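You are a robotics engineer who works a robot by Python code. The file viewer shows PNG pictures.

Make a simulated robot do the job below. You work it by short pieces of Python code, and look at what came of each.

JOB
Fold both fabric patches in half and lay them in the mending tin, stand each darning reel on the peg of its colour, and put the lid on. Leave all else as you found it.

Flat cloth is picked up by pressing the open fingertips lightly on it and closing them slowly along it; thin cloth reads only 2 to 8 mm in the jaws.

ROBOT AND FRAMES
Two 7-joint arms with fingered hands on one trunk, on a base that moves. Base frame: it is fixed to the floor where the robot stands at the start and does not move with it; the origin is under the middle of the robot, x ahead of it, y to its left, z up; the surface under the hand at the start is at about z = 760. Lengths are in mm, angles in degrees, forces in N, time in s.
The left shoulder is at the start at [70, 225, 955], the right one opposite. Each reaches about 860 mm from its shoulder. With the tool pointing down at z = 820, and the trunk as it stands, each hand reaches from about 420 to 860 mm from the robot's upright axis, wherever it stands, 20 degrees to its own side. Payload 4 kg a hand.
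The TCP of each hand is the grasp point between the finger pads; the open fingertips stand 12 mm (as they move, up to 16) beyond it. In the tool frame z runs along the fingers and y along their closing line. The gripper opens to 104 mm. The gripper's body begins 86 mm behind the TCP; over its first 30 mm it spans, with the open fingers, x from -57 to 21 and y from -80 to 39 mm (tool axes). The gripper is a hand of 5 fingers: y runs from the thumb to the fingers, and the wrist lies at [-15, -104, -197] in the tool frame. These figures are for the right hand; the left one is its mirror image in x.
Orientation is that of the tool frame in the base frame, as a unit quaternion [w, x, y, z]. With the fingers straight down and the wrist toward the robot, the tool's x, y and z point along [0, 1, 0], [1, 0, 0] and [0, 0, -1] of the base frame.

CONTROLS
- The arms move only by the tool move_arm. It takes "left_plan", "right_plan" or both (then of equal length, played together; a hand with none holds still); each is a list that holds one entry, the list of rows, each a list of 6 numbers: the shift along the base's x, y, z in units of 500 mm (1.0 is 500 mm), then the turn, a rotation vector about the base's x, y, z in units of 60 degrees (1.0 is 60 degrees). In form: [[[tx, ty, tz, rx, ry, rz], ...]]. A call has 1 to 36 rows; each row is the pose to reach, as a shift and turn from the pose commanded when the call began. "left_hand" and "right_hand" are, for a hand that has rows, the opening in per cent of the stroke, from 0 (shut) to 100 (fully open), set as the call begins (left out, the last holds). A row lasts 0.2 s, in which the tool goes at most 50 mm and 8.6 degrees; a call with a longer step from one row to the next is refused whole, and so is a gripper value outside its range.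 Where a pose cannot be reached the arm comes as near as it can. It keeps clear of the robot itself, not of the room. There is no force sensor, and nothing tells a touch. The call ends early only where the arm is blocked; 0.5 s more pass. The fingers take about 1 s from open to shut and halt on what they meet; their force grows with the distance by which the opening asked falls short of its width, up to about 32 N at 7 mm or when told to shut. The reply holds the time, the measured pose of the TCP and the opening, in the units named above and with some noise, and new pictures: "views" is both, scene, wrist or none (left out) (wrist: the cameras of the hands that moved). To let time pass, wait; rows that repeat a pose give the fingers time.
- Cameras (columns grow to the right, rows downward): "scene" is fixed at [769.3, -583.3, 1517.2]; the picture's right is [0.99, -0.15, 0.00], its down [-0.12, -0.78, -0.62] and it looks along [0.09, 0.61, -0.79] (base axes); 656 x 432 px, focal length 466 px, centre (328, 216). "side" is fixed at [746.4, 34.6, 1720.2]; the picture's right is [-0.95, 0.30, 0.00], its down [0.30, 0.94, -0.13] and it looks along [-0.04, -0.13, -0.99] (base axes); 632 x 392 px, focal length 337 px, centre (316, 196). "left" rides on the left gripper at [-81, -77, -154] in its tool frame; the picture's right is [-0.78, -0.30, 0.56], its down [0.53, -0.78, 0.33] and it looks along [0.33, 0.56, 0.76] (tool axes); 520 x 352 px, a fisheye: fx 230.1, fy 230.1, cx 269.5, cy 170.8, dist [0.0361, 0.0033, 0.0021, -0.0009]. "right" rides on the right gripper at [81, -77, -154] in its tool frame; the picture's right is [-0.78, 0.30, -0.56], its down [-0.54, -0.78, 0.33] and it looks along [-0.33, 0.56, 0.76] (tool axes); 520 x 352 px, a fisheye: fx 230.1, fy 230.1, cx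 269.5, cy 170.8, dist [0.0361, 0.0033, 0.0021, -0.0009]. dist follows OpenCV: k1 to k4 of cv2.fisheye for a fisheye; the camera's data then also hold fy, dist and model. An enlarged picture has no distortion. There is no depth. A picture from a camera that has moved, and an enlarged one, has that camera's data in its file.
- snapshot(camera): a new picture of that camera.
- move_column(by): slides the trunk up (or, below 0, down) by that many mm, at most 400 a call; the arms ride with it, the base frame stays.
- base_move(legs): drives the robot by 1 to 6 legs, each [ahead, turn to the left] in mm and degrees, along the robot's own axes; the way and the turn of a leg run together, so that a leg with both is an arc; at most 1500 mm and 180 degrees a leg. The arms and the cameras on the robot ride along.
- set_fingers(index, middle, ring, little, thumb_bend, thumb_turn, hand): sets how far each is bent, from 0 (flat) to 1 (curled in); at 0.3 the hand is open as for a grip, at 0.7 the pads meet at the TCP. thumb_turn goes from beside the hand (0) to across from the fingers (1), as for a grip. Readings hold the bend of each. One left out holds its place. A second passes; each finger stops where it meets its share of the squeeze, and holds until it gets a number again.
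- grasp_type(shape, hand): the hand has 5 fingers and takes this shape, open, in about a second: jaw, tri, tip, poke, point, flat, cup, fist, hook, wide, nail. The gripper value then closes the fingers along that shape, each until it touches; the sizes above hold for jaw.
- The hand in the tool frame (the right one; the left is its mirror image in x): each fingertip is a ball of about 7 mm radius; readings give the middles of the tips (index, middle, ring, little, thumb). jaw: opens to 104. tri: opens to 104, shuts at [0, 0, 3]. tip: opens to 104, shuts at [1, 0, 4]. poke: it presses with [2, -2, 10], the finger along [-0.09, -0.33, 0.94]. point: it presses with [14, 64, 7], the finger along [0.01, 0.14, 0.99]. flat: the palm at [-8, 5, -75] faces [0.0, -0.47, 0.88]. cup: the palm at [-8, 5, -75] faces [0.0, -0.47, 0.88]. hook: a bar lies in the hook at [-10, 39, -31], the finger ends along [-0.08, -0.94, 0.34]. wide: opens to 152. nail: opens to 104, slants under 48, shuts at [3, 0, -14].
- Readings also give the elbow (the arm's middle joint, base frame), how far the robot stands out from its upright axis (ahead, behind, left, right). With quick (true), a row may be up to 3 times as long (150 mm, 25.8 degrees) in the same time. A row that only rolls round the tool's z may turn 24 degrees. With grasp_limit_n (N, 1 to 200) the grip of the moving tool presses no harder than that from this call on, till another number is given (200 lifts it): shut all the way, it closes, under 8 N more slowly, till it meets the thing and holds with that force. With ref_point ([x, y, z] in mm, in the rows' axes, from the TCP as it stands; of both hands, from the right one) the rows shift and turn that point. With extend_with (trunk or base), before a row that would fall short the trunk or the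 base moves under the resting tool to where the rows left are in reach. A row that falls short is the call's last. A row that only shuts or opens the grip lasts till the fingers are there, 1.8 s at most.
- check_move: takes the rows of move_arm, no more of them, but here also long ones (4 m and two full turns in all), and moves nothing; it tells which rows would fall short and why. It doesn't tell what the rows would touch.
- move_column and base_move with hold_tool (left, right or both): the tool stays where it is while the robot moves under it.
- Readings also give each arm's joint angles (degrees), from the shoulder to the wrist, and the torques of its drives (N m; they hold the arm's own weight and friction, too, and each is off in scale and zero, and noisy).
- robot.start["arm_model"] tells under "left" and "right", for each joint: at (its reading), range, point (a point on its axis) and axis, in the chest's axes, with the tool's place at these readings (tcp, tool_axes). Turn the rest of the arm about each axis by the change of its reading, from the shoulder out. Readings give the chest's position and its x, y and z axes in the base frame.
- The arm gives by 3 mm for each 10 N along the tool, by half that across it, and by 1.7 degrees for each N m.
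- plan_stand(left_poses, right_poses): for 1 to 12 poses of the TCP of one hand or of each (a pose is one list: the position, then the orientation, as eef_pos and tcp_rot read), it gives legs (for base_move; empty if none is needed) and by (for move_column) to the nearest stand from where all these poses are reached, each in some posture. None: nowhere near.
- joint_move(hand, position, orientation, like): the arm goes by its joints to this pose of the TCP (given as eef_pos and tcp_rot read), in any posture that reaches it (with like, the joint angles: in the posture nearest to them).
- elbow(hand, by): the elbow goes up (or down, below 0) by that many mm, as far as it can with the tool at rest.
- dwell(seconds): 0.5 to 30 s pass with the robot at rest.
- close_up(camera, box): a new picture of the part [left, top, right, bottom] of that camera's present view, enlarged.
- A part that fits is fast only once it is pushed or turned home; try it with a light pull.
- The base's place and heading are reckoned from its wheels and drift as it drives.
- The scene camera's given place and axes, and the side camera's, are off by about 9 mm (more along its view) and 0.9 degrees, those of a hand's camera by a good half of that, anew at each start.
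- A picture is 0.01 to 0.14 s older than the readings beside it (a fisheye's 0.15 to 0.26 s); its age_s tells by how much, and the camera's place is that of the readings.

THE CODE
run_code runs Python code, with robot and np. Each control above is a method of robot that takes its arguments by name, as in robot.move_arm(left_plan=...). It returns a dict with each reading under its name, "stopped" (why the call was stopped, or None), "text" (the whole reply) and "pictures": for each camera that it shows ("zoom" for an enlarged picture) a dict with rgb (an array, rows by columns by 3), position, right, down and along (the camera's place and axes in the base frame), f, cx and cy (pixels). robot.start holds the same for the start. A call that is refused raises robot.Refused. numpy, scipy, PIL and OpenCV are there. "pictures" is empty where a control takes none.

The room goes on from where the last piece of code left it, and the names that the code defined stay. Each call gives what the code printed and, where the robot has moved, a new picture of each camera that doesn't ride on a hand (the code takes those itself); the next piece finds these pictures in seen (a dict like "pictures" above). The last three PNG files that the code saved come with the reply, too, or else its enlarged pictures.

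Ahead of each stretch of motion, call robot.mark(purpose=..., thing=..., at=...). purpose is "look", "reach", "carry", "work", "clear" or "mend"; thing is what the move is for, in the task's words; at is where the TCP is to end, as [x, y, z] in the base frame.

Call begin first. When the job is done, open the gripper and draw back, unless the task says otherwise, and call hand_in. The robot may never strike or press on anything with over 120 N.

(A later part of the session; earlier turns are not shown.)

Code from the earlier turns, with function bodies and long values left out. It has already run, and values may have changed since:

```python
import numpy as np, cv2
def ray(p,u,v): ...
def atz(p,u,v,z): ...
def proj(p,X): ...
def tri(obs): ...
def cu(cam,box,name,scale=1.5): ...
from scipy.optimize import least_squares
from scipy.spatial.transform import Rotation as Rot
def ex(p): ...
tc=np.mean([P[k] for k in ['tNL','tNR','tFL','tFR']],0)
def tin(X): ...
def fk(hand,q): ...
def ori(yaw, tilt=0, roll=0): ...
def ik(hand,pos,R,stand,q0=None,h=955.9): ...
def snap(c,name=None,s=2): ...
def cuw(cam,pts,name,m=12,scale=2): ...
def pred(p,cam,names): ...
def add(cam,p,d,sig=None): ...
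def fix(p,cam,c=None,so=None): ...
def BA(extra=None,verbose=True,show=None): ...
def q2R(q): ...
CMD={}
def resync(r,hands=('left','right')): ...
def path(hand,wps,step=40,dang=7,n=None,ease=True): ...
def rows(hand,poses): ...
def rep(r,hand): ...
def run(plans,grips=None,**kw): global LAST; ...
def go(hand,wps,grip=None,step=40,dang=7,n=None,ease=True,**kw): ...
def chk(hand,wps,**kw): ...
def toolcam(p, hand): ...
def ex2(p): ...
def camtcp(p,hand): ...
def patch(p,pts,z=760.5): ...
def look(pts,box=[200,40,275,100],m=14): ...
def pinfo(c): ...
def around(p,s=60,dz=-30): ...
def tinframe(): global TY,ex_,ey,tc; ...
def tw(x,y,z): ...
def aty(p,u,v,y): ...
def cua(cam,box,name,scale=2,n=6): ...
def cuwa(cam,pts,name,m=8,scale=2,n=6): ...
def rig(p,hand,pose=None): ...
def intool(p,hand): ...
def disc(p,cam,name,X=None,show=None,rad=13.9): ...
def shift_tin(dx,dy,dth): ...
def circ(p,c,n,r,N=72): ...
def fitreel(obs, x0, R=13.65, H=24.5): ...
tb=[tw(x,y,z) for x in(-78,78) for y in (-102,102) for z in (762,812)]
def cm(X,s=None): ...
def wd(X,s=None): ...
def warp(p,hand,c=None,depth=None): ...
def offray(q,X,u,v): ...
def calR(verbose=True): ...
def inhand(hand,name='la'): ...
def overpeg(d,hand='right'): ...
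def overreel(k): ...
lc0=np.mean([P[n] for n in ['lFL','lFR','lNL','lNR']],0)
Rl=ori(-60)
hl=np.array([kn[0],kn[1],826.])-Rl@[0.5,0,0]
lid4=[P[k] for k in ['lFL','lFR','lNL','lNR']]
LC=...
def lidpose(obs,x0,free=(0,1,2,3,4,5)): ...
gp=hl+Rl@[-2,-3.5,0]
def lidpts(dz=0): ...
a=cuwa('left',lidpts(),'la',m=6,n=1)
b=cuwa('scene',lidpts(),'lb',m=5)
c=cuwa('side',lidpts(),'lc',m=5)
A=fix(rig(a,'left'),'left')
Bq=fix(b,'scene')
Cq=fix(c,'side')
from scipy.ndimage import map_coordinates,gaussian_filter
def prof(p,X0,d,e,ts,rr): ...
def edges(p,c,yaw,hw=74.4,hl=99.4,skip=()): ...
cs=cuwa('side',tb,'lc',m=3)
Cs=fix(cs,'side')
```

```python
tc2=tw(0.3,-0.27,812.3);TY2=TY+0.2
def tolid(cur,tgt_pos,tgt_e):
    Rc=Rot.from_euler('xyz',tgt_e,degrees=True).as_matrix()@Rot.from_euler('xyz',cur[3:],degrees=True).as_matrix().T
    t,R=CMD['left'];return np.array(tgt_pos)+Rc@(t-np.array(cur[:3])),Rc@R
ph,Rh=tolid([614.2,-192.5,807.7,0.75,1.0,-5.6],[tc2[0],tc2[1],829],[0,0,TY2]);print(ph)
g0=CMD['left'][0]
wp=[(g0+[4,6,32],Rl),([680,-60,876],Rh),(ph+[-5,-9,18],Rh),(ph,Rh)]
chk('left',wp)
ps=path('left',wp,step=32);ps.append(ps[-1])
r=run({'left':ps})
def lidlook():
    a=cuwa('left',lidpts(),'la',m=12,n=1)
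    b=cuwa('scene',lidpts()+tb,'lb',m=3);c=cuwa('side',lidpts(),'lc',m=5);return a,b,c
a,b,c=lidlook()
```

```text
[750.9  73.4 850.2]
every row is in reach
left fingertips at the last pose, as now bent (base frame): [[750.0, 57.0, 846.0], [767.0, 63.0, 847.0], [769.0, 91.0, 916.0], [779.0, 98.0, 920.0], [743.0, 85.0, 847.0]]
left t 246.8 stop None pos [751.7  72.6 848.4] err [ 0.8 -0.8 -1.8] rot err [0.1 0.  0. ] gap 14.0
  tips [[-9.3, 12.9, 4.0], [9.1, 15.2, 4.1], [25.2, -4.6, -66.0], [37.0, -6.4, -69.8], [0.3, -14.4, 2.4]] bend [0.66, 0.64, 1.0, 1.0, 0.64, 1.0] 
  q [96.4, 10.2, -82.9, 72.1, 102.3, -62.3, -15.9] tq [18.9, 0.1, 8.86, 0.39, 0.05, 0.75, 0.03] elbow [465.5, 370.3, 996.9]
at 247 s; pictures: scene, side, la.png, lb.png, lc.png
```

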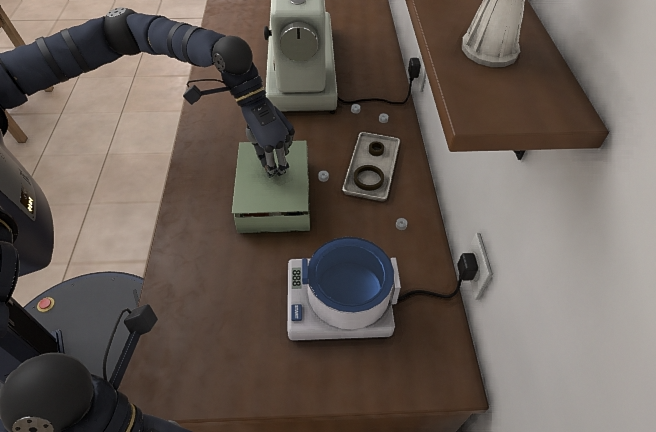

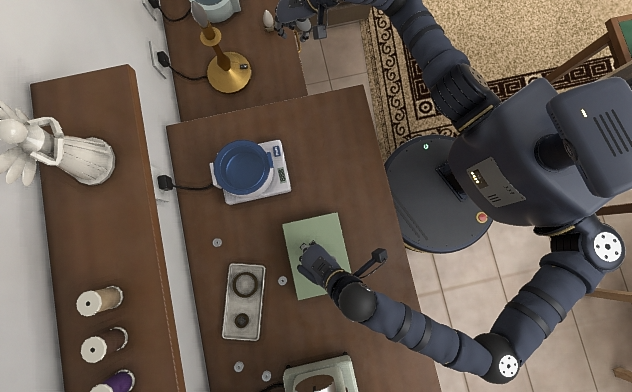

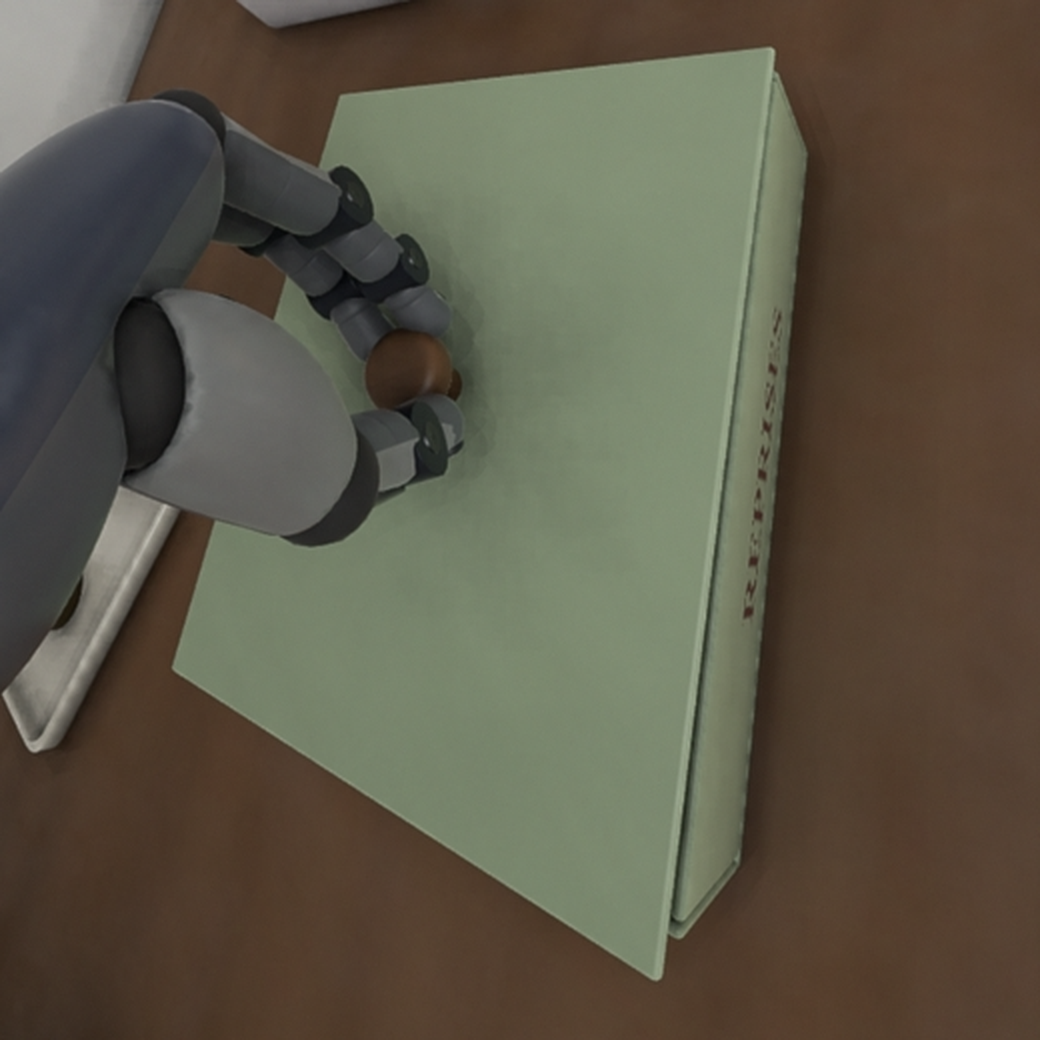

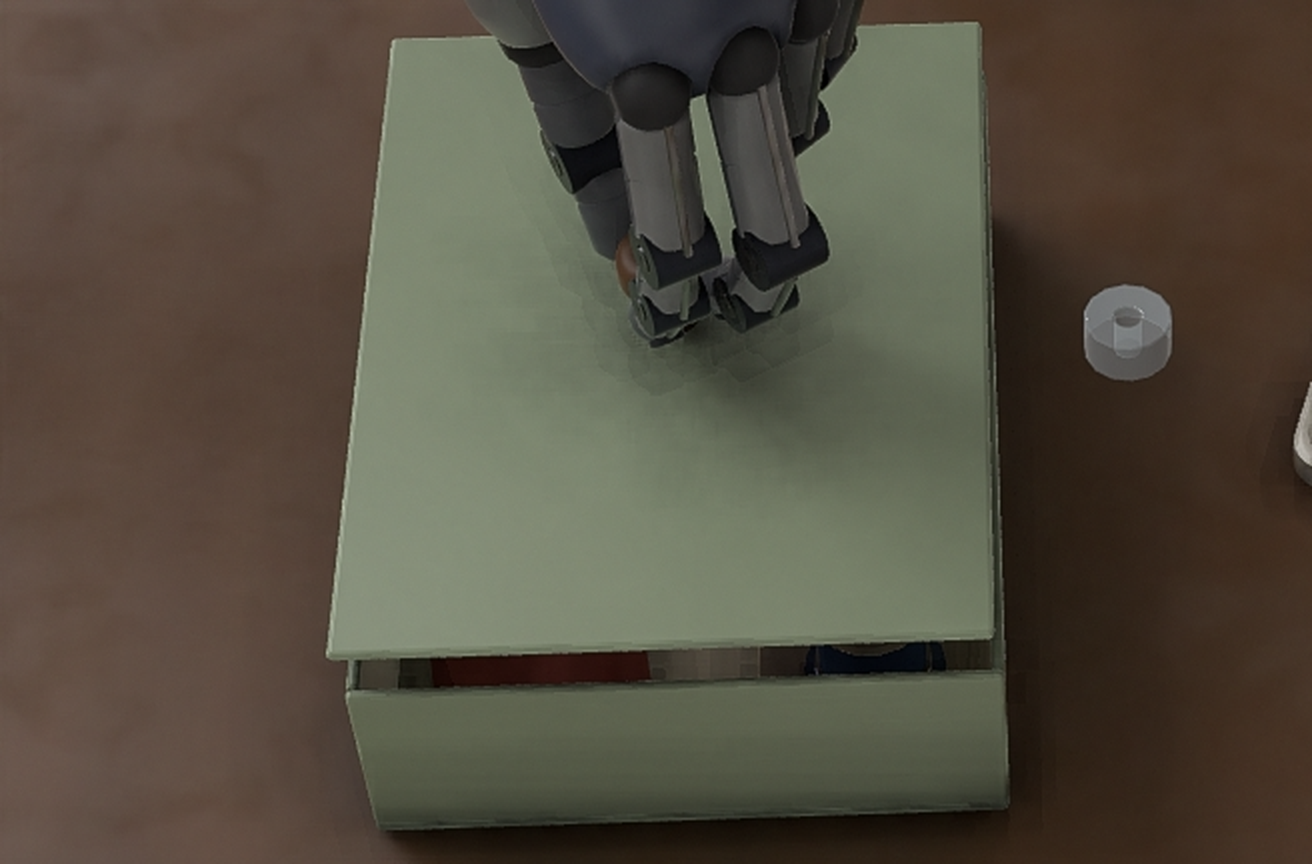

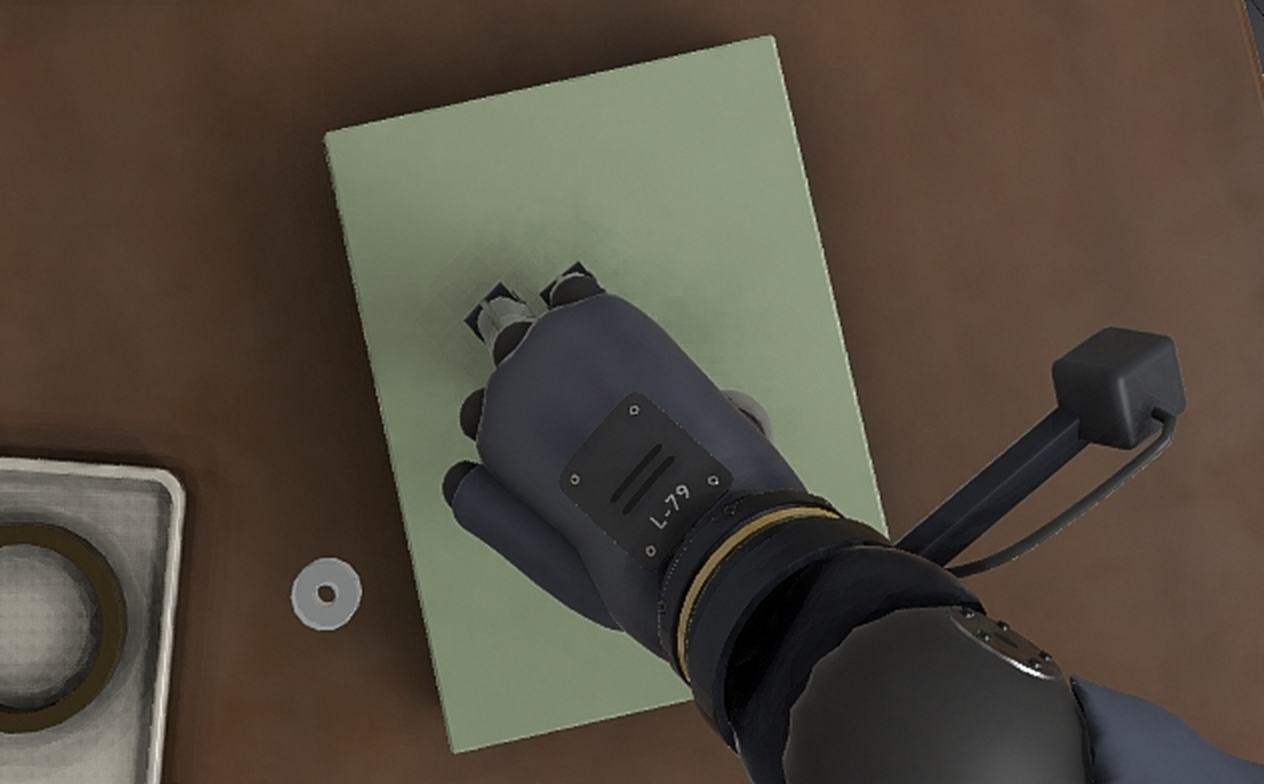

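```python
A=fix(rig(a,'left'),'left');Bq=fix(b,'scene');Cq=fix(c,'side')
LW,LL=149.4,199.4
LC.update({'FL':np.array([LW/2,LL/2,0]),'FR':np.array([LW/2,-LL/2,0]),'NL':np.array([-LW/2,LL/2,0]),'NR':np.array([-LW/2,-LL/2,0])})
x0=[tc2[0],tc2[1],829,0,0,TY2]
ya=lidpose([(A,'FL',172,668),(A,'FR',340,95),(A,'NL',655,979),(A,'NR',770,47)],x0)
yb=lidpose([(Bq,'FL',980,22),(Bq,'FR',992,633),(Bq,'NR',326,652),(Bq,'NL',391,39),(Cq,'FR',326,133),(Cq,'NR',773,34),(Cq,'FL',453,754)],x0)
print(tc2,TY2)
eo2=edges(Cq,np.array([tc2[0],tc2[1],yb[2]-1]),TY2,75,100)
b2=cuwa('scene',[tw(x,-100,z) for x in(-80,80) for z in (800,835)],'lb',m=2)
a2=cuwa('left',[tw(-75,y,z) for y in(60,105) for z in (800,835)],'la',m=8,n=1)
```

```text
lid [753.77, 73.44, 827.41, -0.02, -0.37, -5.82] res [-0.0, 0.2, 0.1, -0.2, -0.0, -0.0, -0.1, 0.0]
lid [754.88, 73.94, 828.19, 0.12, -0.58, -5.44] res [0.2, -0.1, -0.3, 0.2, -0.0, -0.2, -0.0, 0.2, 0.2, -0.0, -0.3, -0.3, 0.0, 0.4]
[756.5  73.2 812.3] -4.99512370446453
{'far': [73.88, -0.3, 0.95], 'near': [76.46, -0.44, 1.0], 'left': [100.93, -0.36, 1.0], 'right': [99.47, -0.45, 1.0]}
at 247 s; pictures: lb.png, la.png
```

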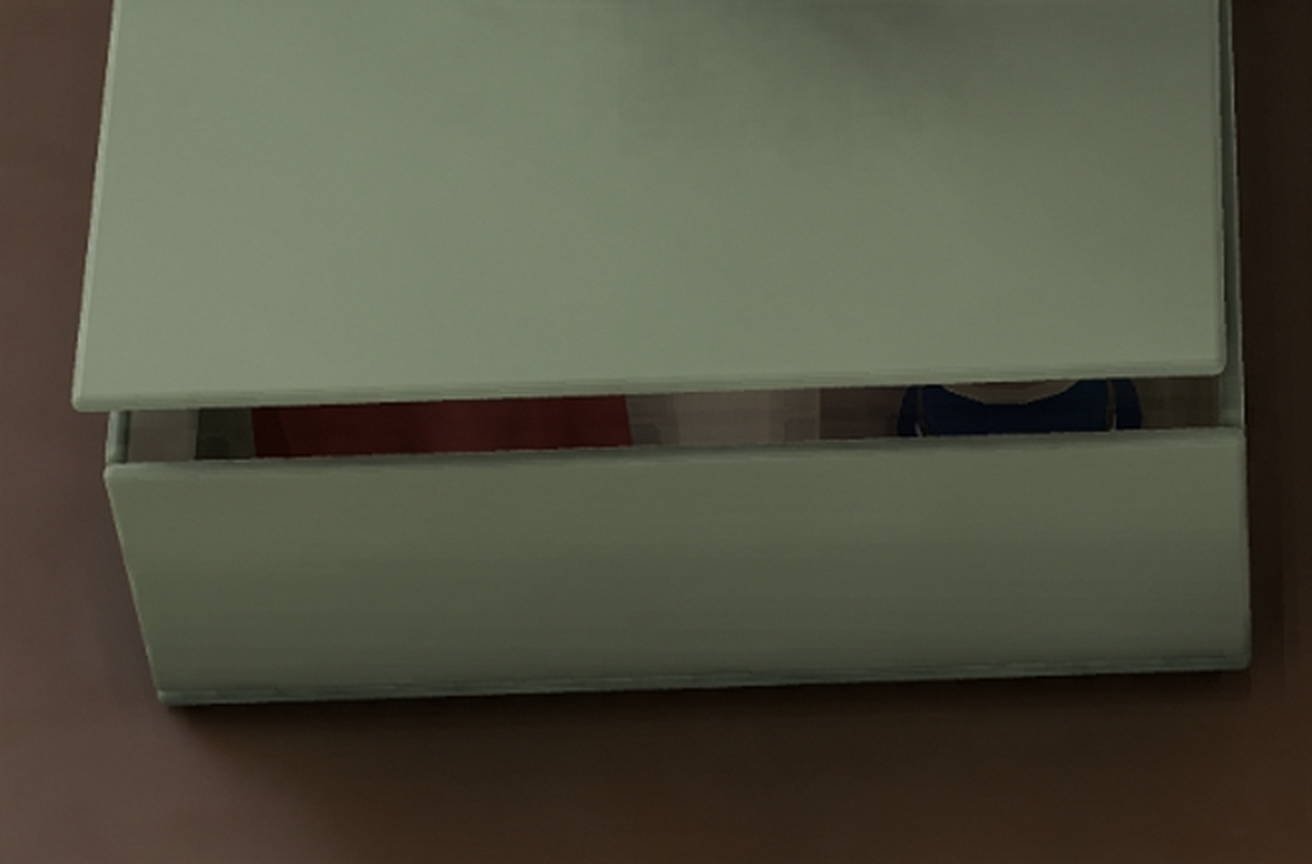

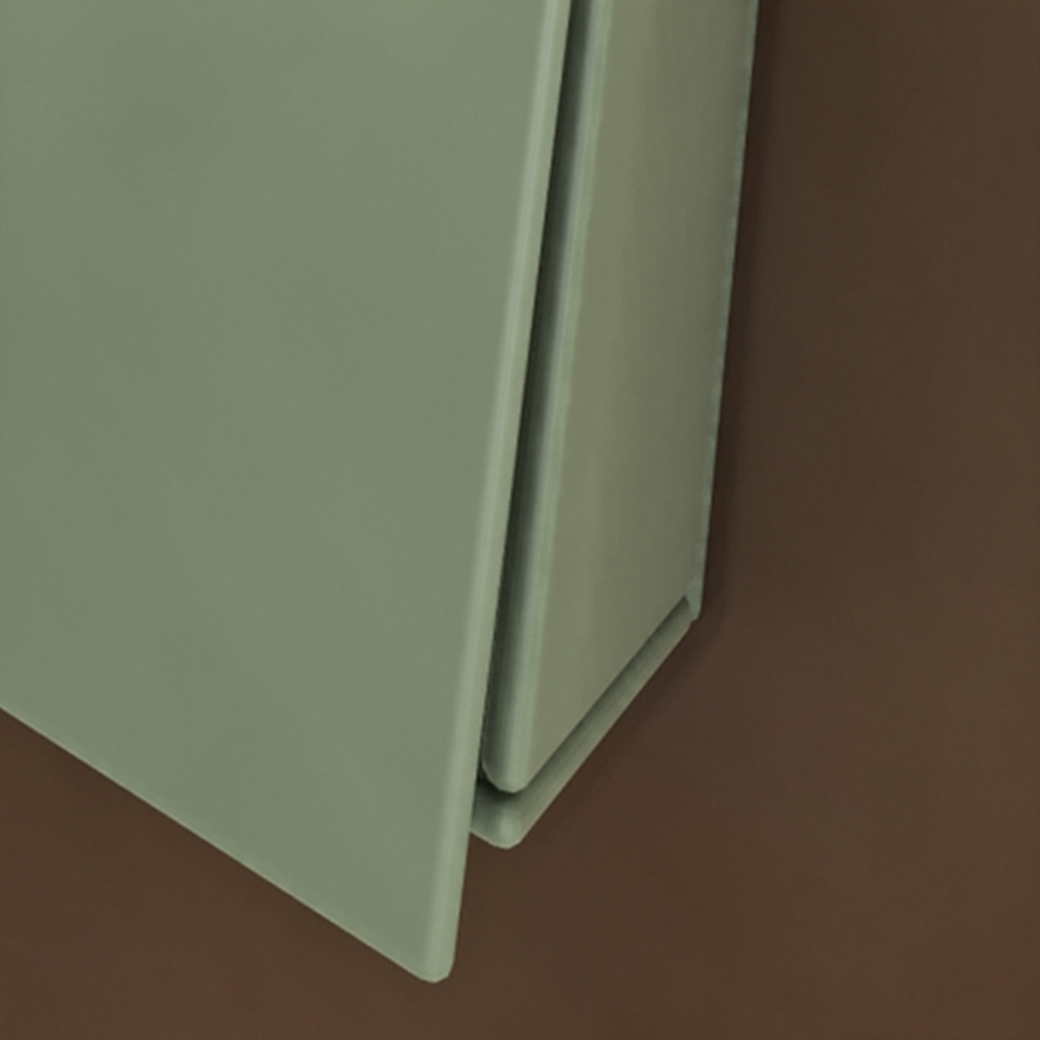

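```python
cur=[755.0,74.0,828.2,0.08,-0.6,-5.42]
p1,R1=tolid(cur,[tc2[0],tc2[1],824],[0,0,TY2]);p2=p1-[0,0,9]
r=go('left',[(p1,R1),(p2,R1)],step=3.2)
a,b,c=lidlook()
```

```text
left t 248.4 stop None pos [753.1  73.1 837.3] err [0.5 0.5 0.2] rot err [0.1 0.1 0.2] gap 14.0
  tips [[-9.3, 12.9, 4.0], [9.1, 15.2, 4.1], [25.2, -4.6, -66.0], [37.0, -6.4, -69.8], [0.3, -14.4, 2.4]] bend [0.66, 0.64, 1.0, 1.0, 0.64, 1.0] 
  q [95.3, 10.0, -83.4, 71.9, 101.6, -61.9, -15.6] tq [19.15, 0.74, 9.31, 0.46, 0.18, 0.71, -0.05] elbow [466.1, 370.1, 988.5]
at 248 s; pictures: scene, side, la.png, lb.png, lc.png
```

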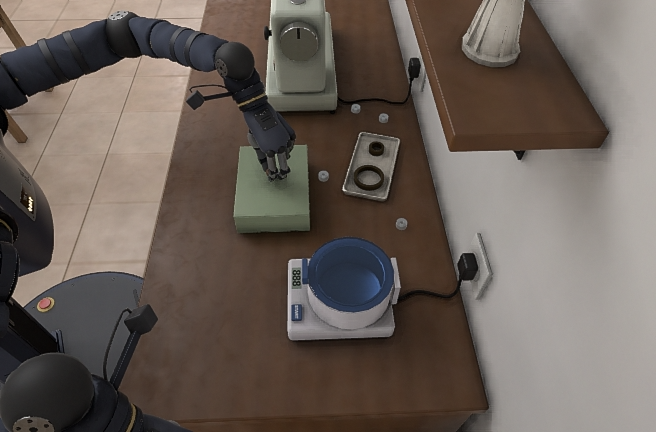

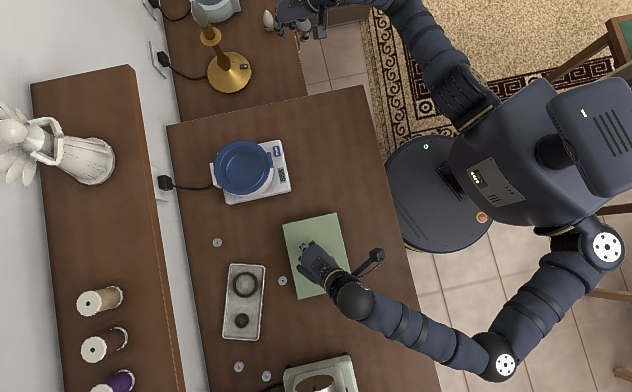

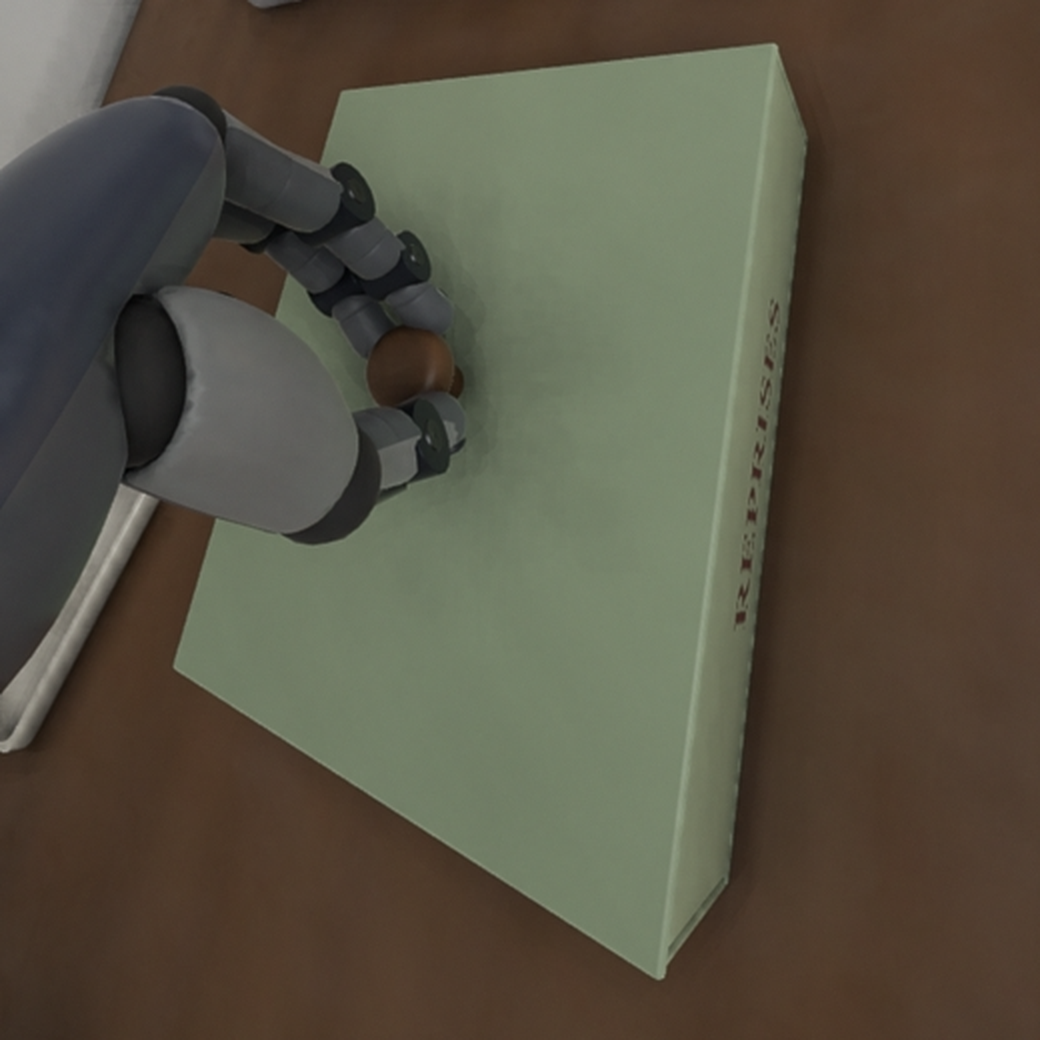

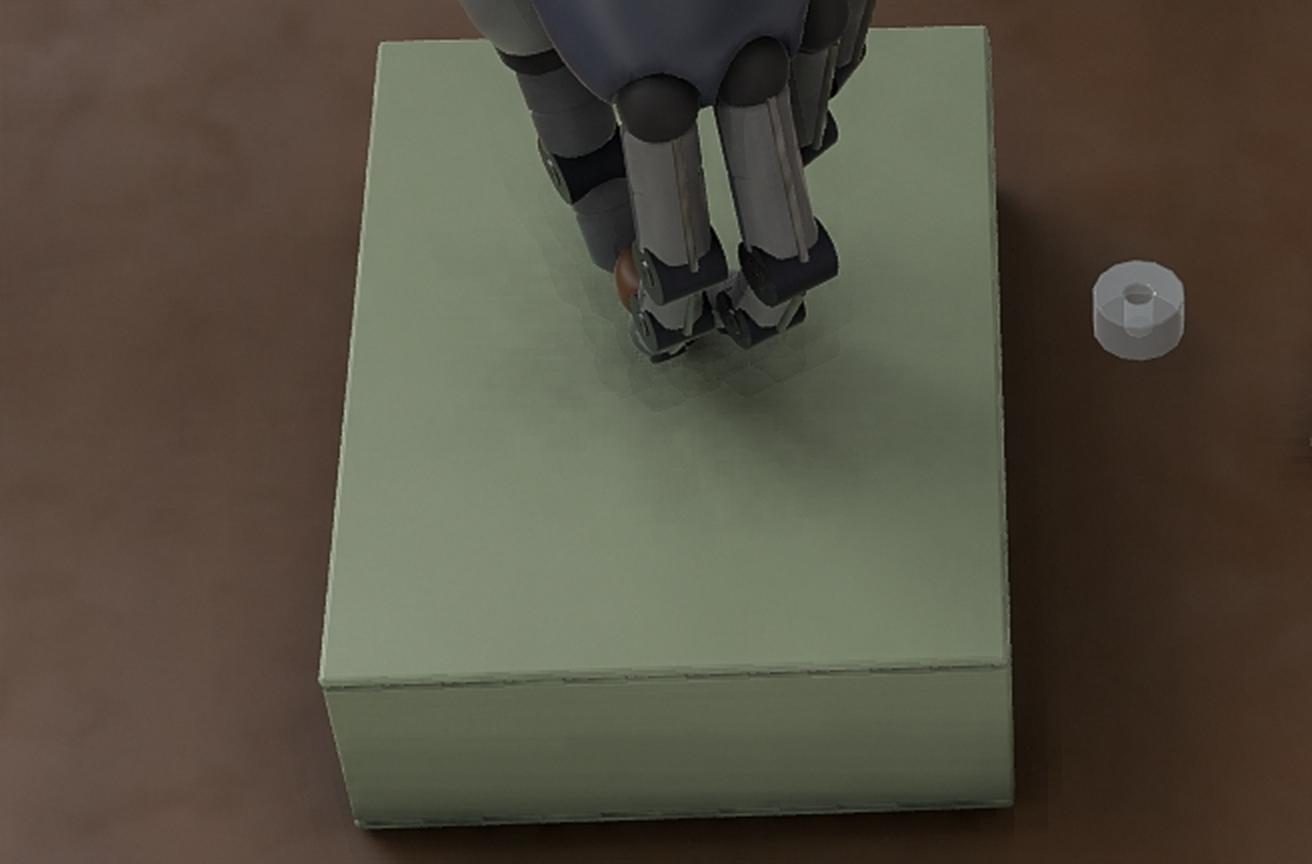

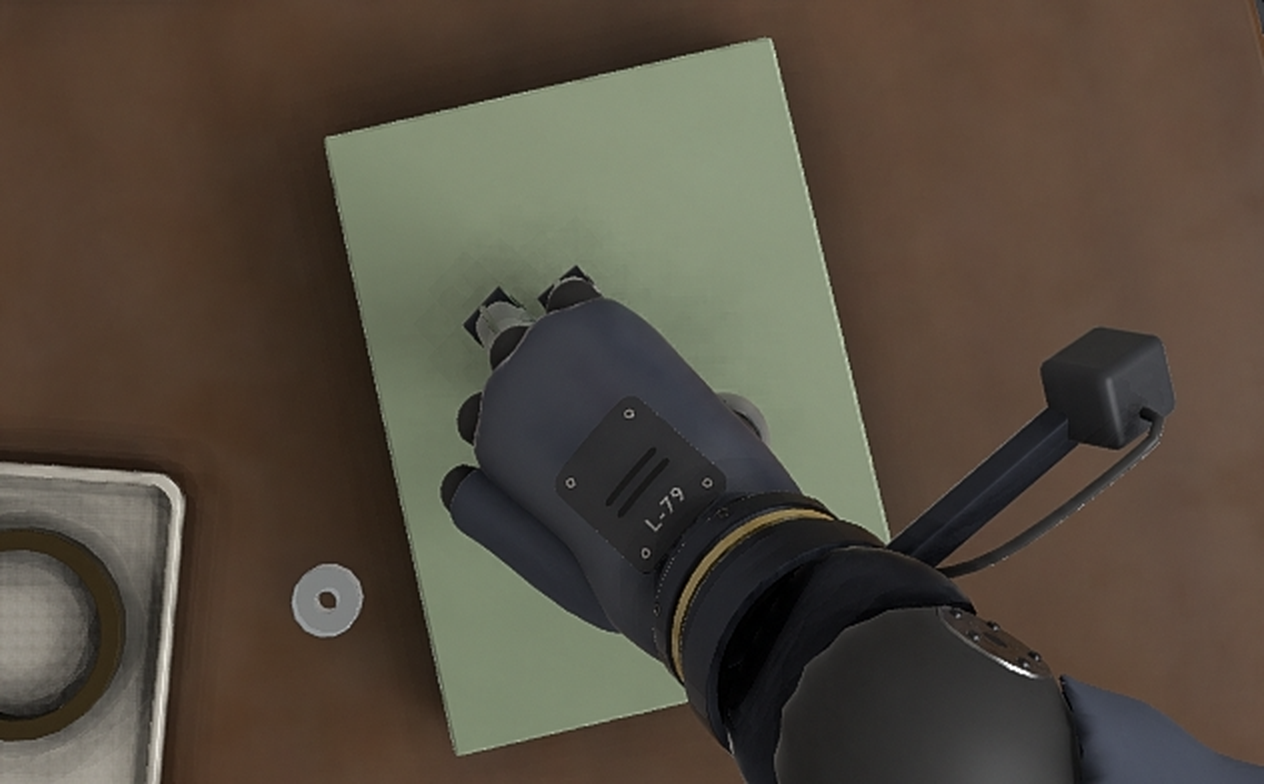

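```python
robot.mark(purpose='work',thing='lid',at=(p2-[0,0,9]).tolist())
r=go('left',[(p2-[0,0,9],R1)],step=3)
b2=cuwa('scene',[tw(x,-100,z) for x in(-80,80) for z in (760,860)],'lb',m=2)
a0=inhand('left','la')
```

```text
left t 249.3 stop None pos [753.6  71.5 835.6] err [ 1.  -1.1  7.5] rot err [-0.1 -0.4  0.2] gap 14.3
  tips [[-9.3, 12.9, 4.0], [9.2, 15.6, 3.0], [25.2, -4.6, -66.0], [37.0, -6.4, -69.8], [0.3, -14.4, 2.4]] bend [0.66, 0.64, 1.0, 1.0, 0.64, 1.0] 
  q [94.9, 10.2, -83.3, 72.2, 101.1, -61.3, -15.6] tq [11.74, 0.36, 3.81, 1.16, -0.33, -0.57, -0.07] elbow [467.6, 373.0, 988.6]
at 249 s; pictures: scene, side, lb.png, la.png
```

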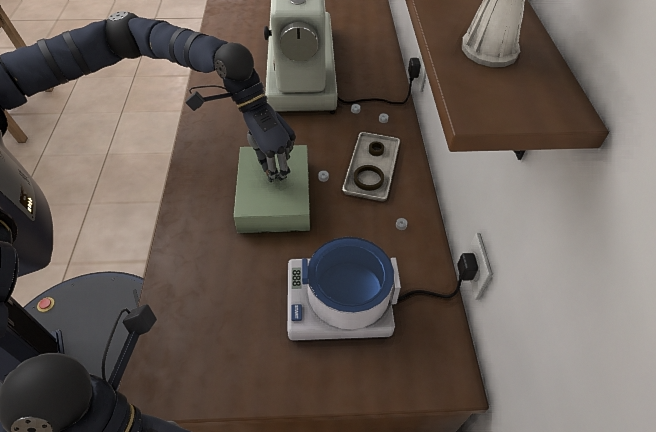

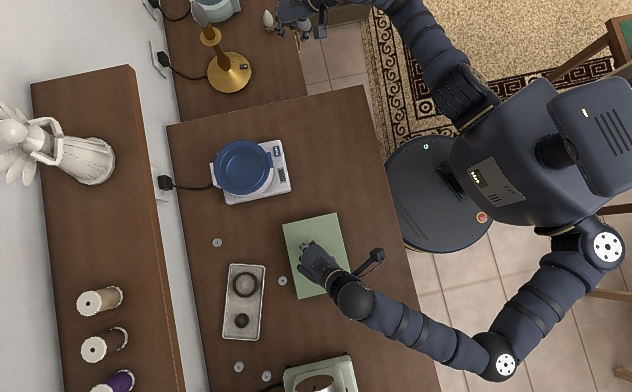

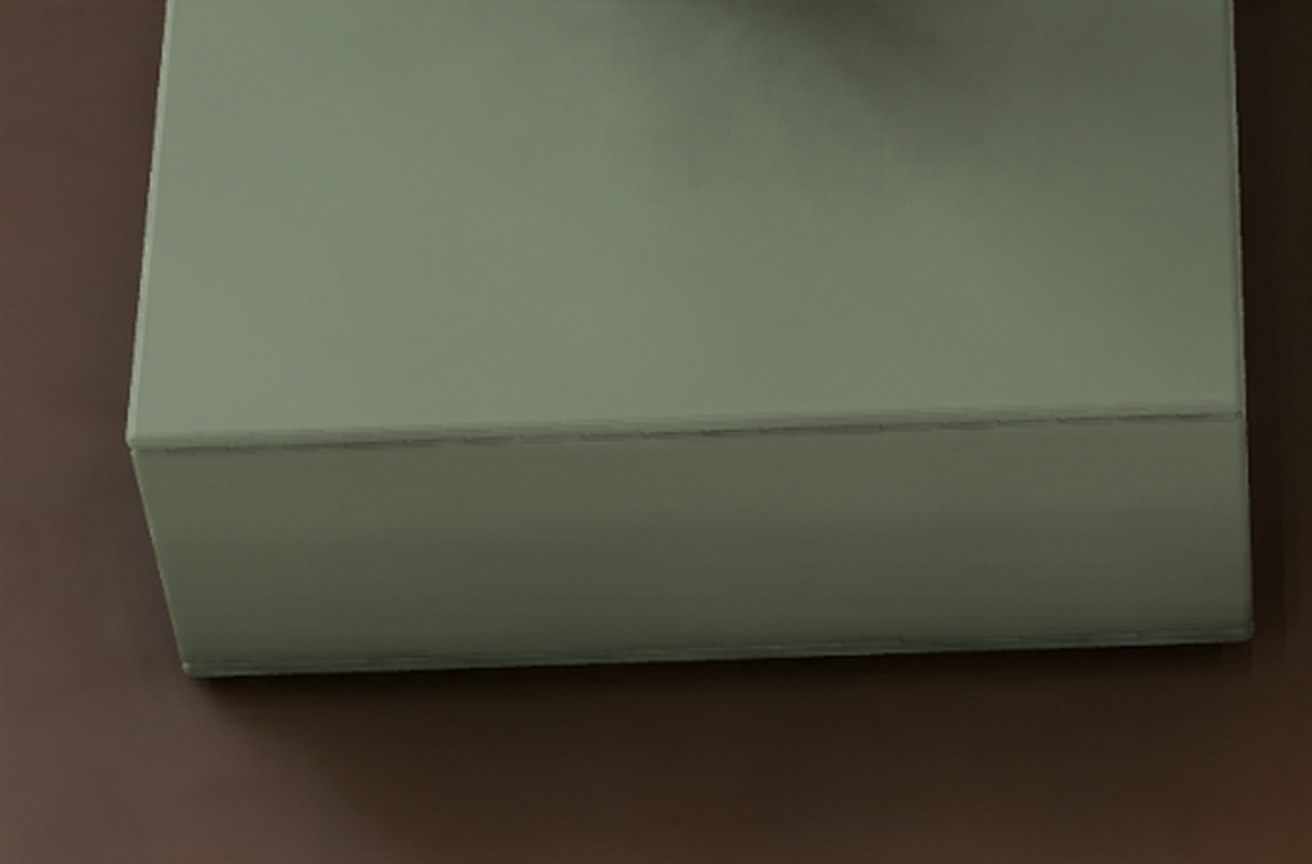

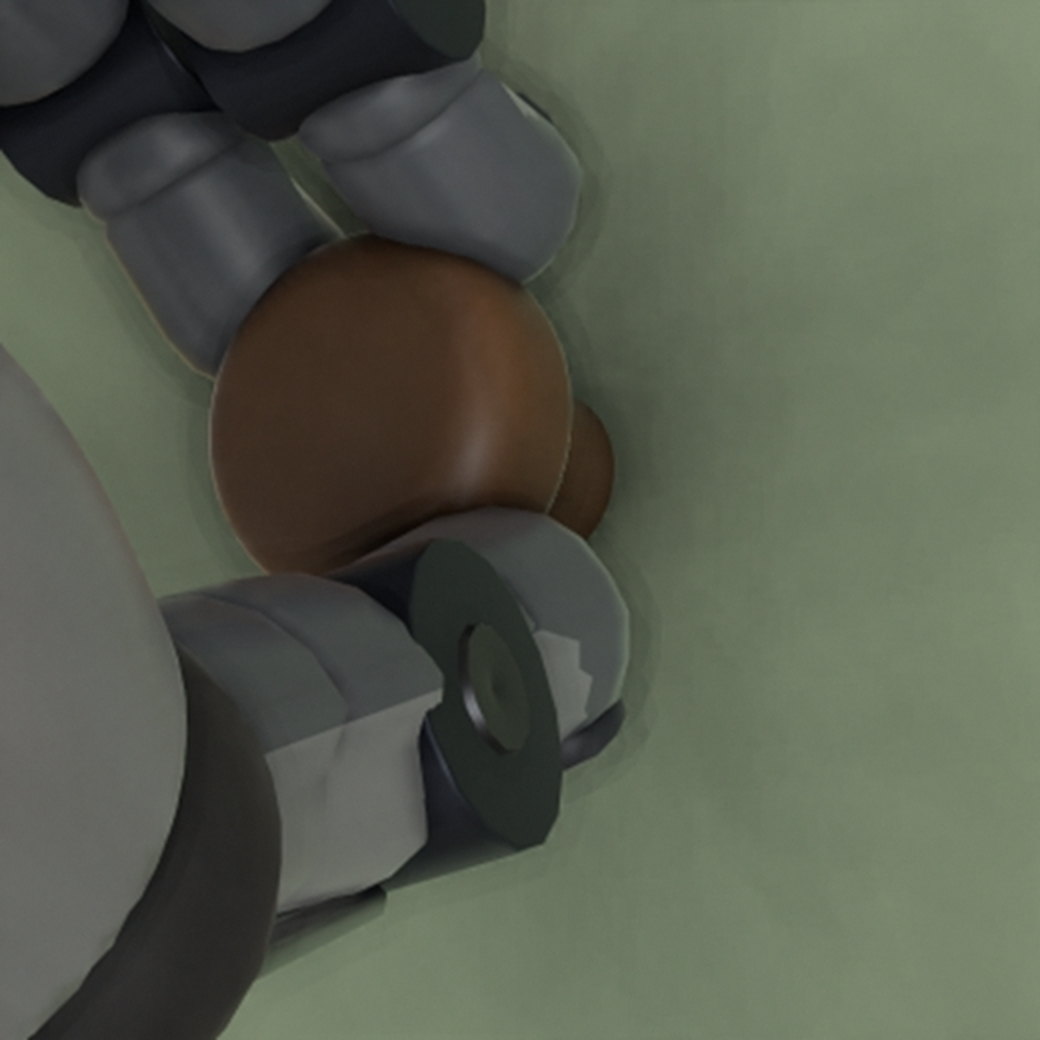

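```python
robot.mark(purpose='work',thing='lid',at=(p2+[0,0,3]).tolist())
bx=[tw(x,-100,z) for x in(-80,80) for z in (760,860)];B0=b2
ps=path('left',[(p2+[0,0,3],R1)],step=4);ps.append(ps[-1])
r=run({'left':ps})
b2=cuwa('scene',bx,'lb',m=2)
a2=cuwa('left',[tw(-75,y,z) for y in(60,105) for z in (760,825)],'la',m=8,n=1)
```

```text
left t 250.5 stop None pos [753.5  72.8 840. ] err [ 0.9  0.2 -0.1] rot err [0.2 0.  0.2] gap 14.3
  tips [[-9.3, 12.9, 4.0], [9.4, 14.7, 3.1], [25.2, -4.6, -66.0], [37.0, -6.4, -69.8], [0.3, -14.4, 2.4]] bend [0.66, 0.64, 1.0, 1.0, 0.64, 1.0] 
  q [95.3, 9.9, -82.9, 71.8, 101.4, -62.3, -15.5] tq [19.4, -0.06, 9.21, 0.53, 0.17, 0.67, 0.01] elbow [465.4, 368.3, 991.9]
at 250 s; pictures: scene, side, lb.png, la.png
```

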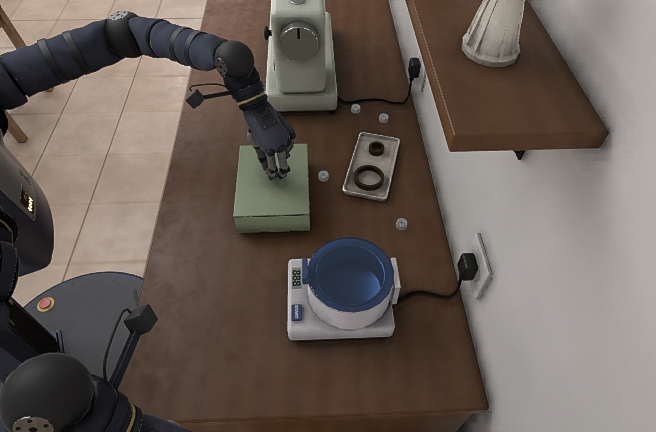

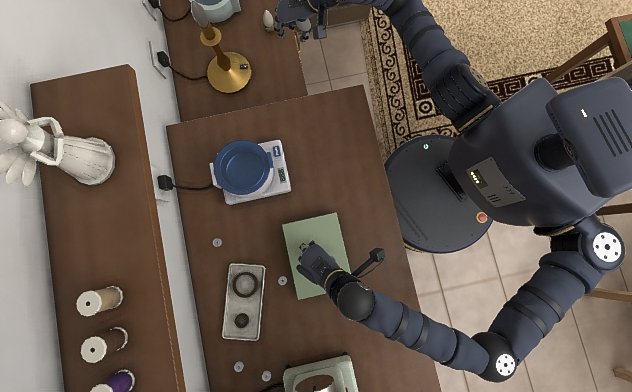

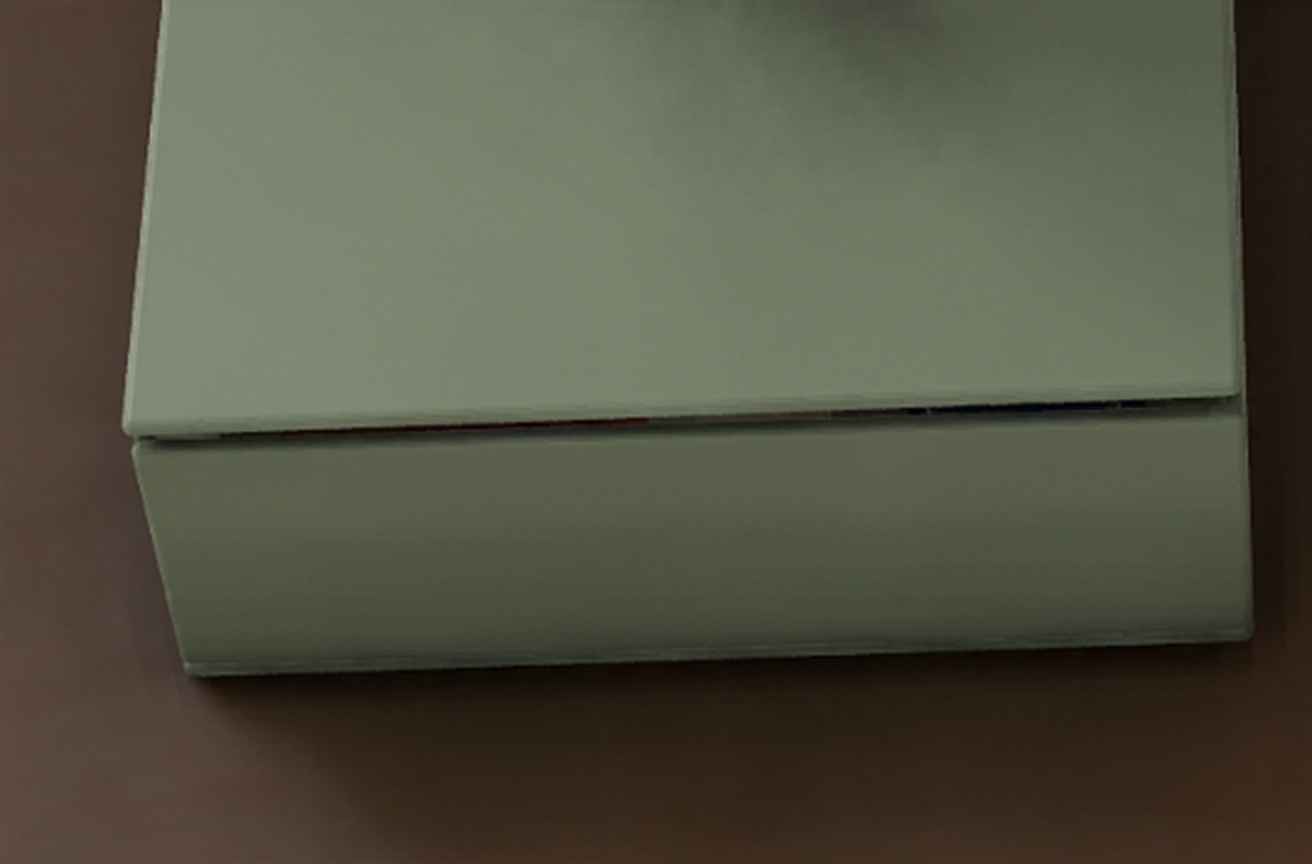

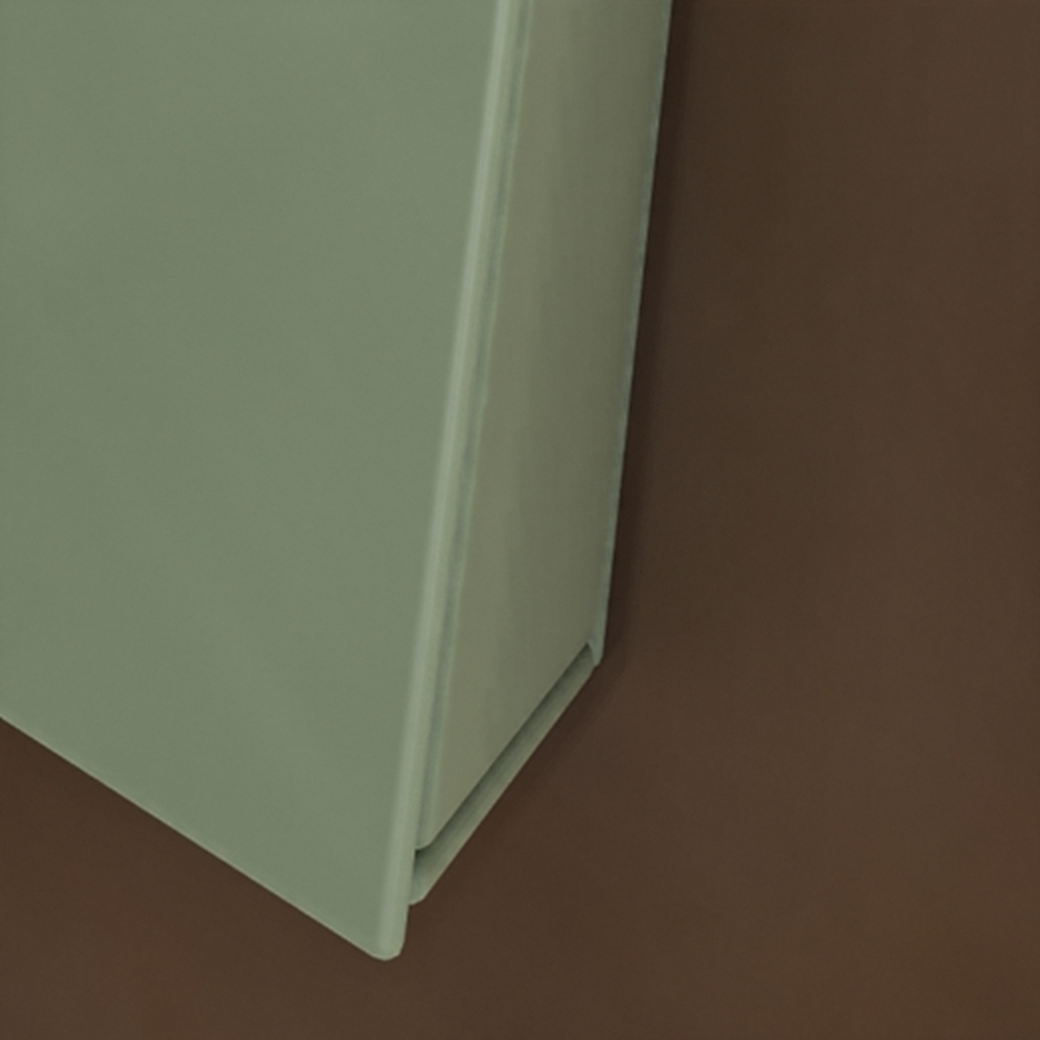

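```python
robot.mark(purpose='work',thing='lid',at=(p2-[0,0,17]).tolist())
r=go('left',[(p2-[0,0,17],R1)],step=4.5)
b1=cuwa('scene',bx,'lc',m=2)
if not r['stopped']:
    ps=path('left',[(p2+[0,0,2],R1)],step=5.5);ps.append(ps[-1])
    r=run({'left':ps})
b2=cuwa('scene',bx,'lb',m=2)
a0=inhand('left','la')
```

```text
left t 251.8 stop None pos [753.   72.1 834.9] err [ 0.4 -0.5 14.8] rot err [-0.2 -0.9  0.1] gap 15.2
  tips [[-8.4, 12.4, 2.9], [10.7, 14.1, 2.8], [25.2, -4.6, -66.0], [37.0, -6.4, -69.8], [0.3, -14.4, 2.4]] bend [0.67, 0.65, 1.0, 1.0, 0.64, 1.0] 
  q [94.9, 10.1, -83.8, 72.2, 101.4, -60.6, -15.8] tq [6.1, -0.47, -0.75, 1.17, -0.8, -1.15, -0.14] elbow [465.1, 369.5, 989.6]
left t 253.3 stop None pos [752.8  72.5 839. ] err [ 0.2 -0.1 -0.1] rot err [ 0.1 -0.1  0.3] gap 14.7
  tips [[-8.4, 12.4, 2.9], [10.4, 14.4, 4.1], [25.2, -4.6, -66.0], [37.0, -6.4, -69.8], [0.3, -14.4, 2.4]] bend [0.66, 0.64, 1.0, 1.0, 0.64, 1.0] 
  q [95.4, 9.9, -83.3, 71.8, 101.7, -62.0, -15.6] tq [19.31, -0.02, 9.35, 0.56, 0.15, 0.67, -0.01] elbow [467.0, 366.6, 991.2]
at 253 s; pictures: scene, side, lc.png, lb.png, la.png
```

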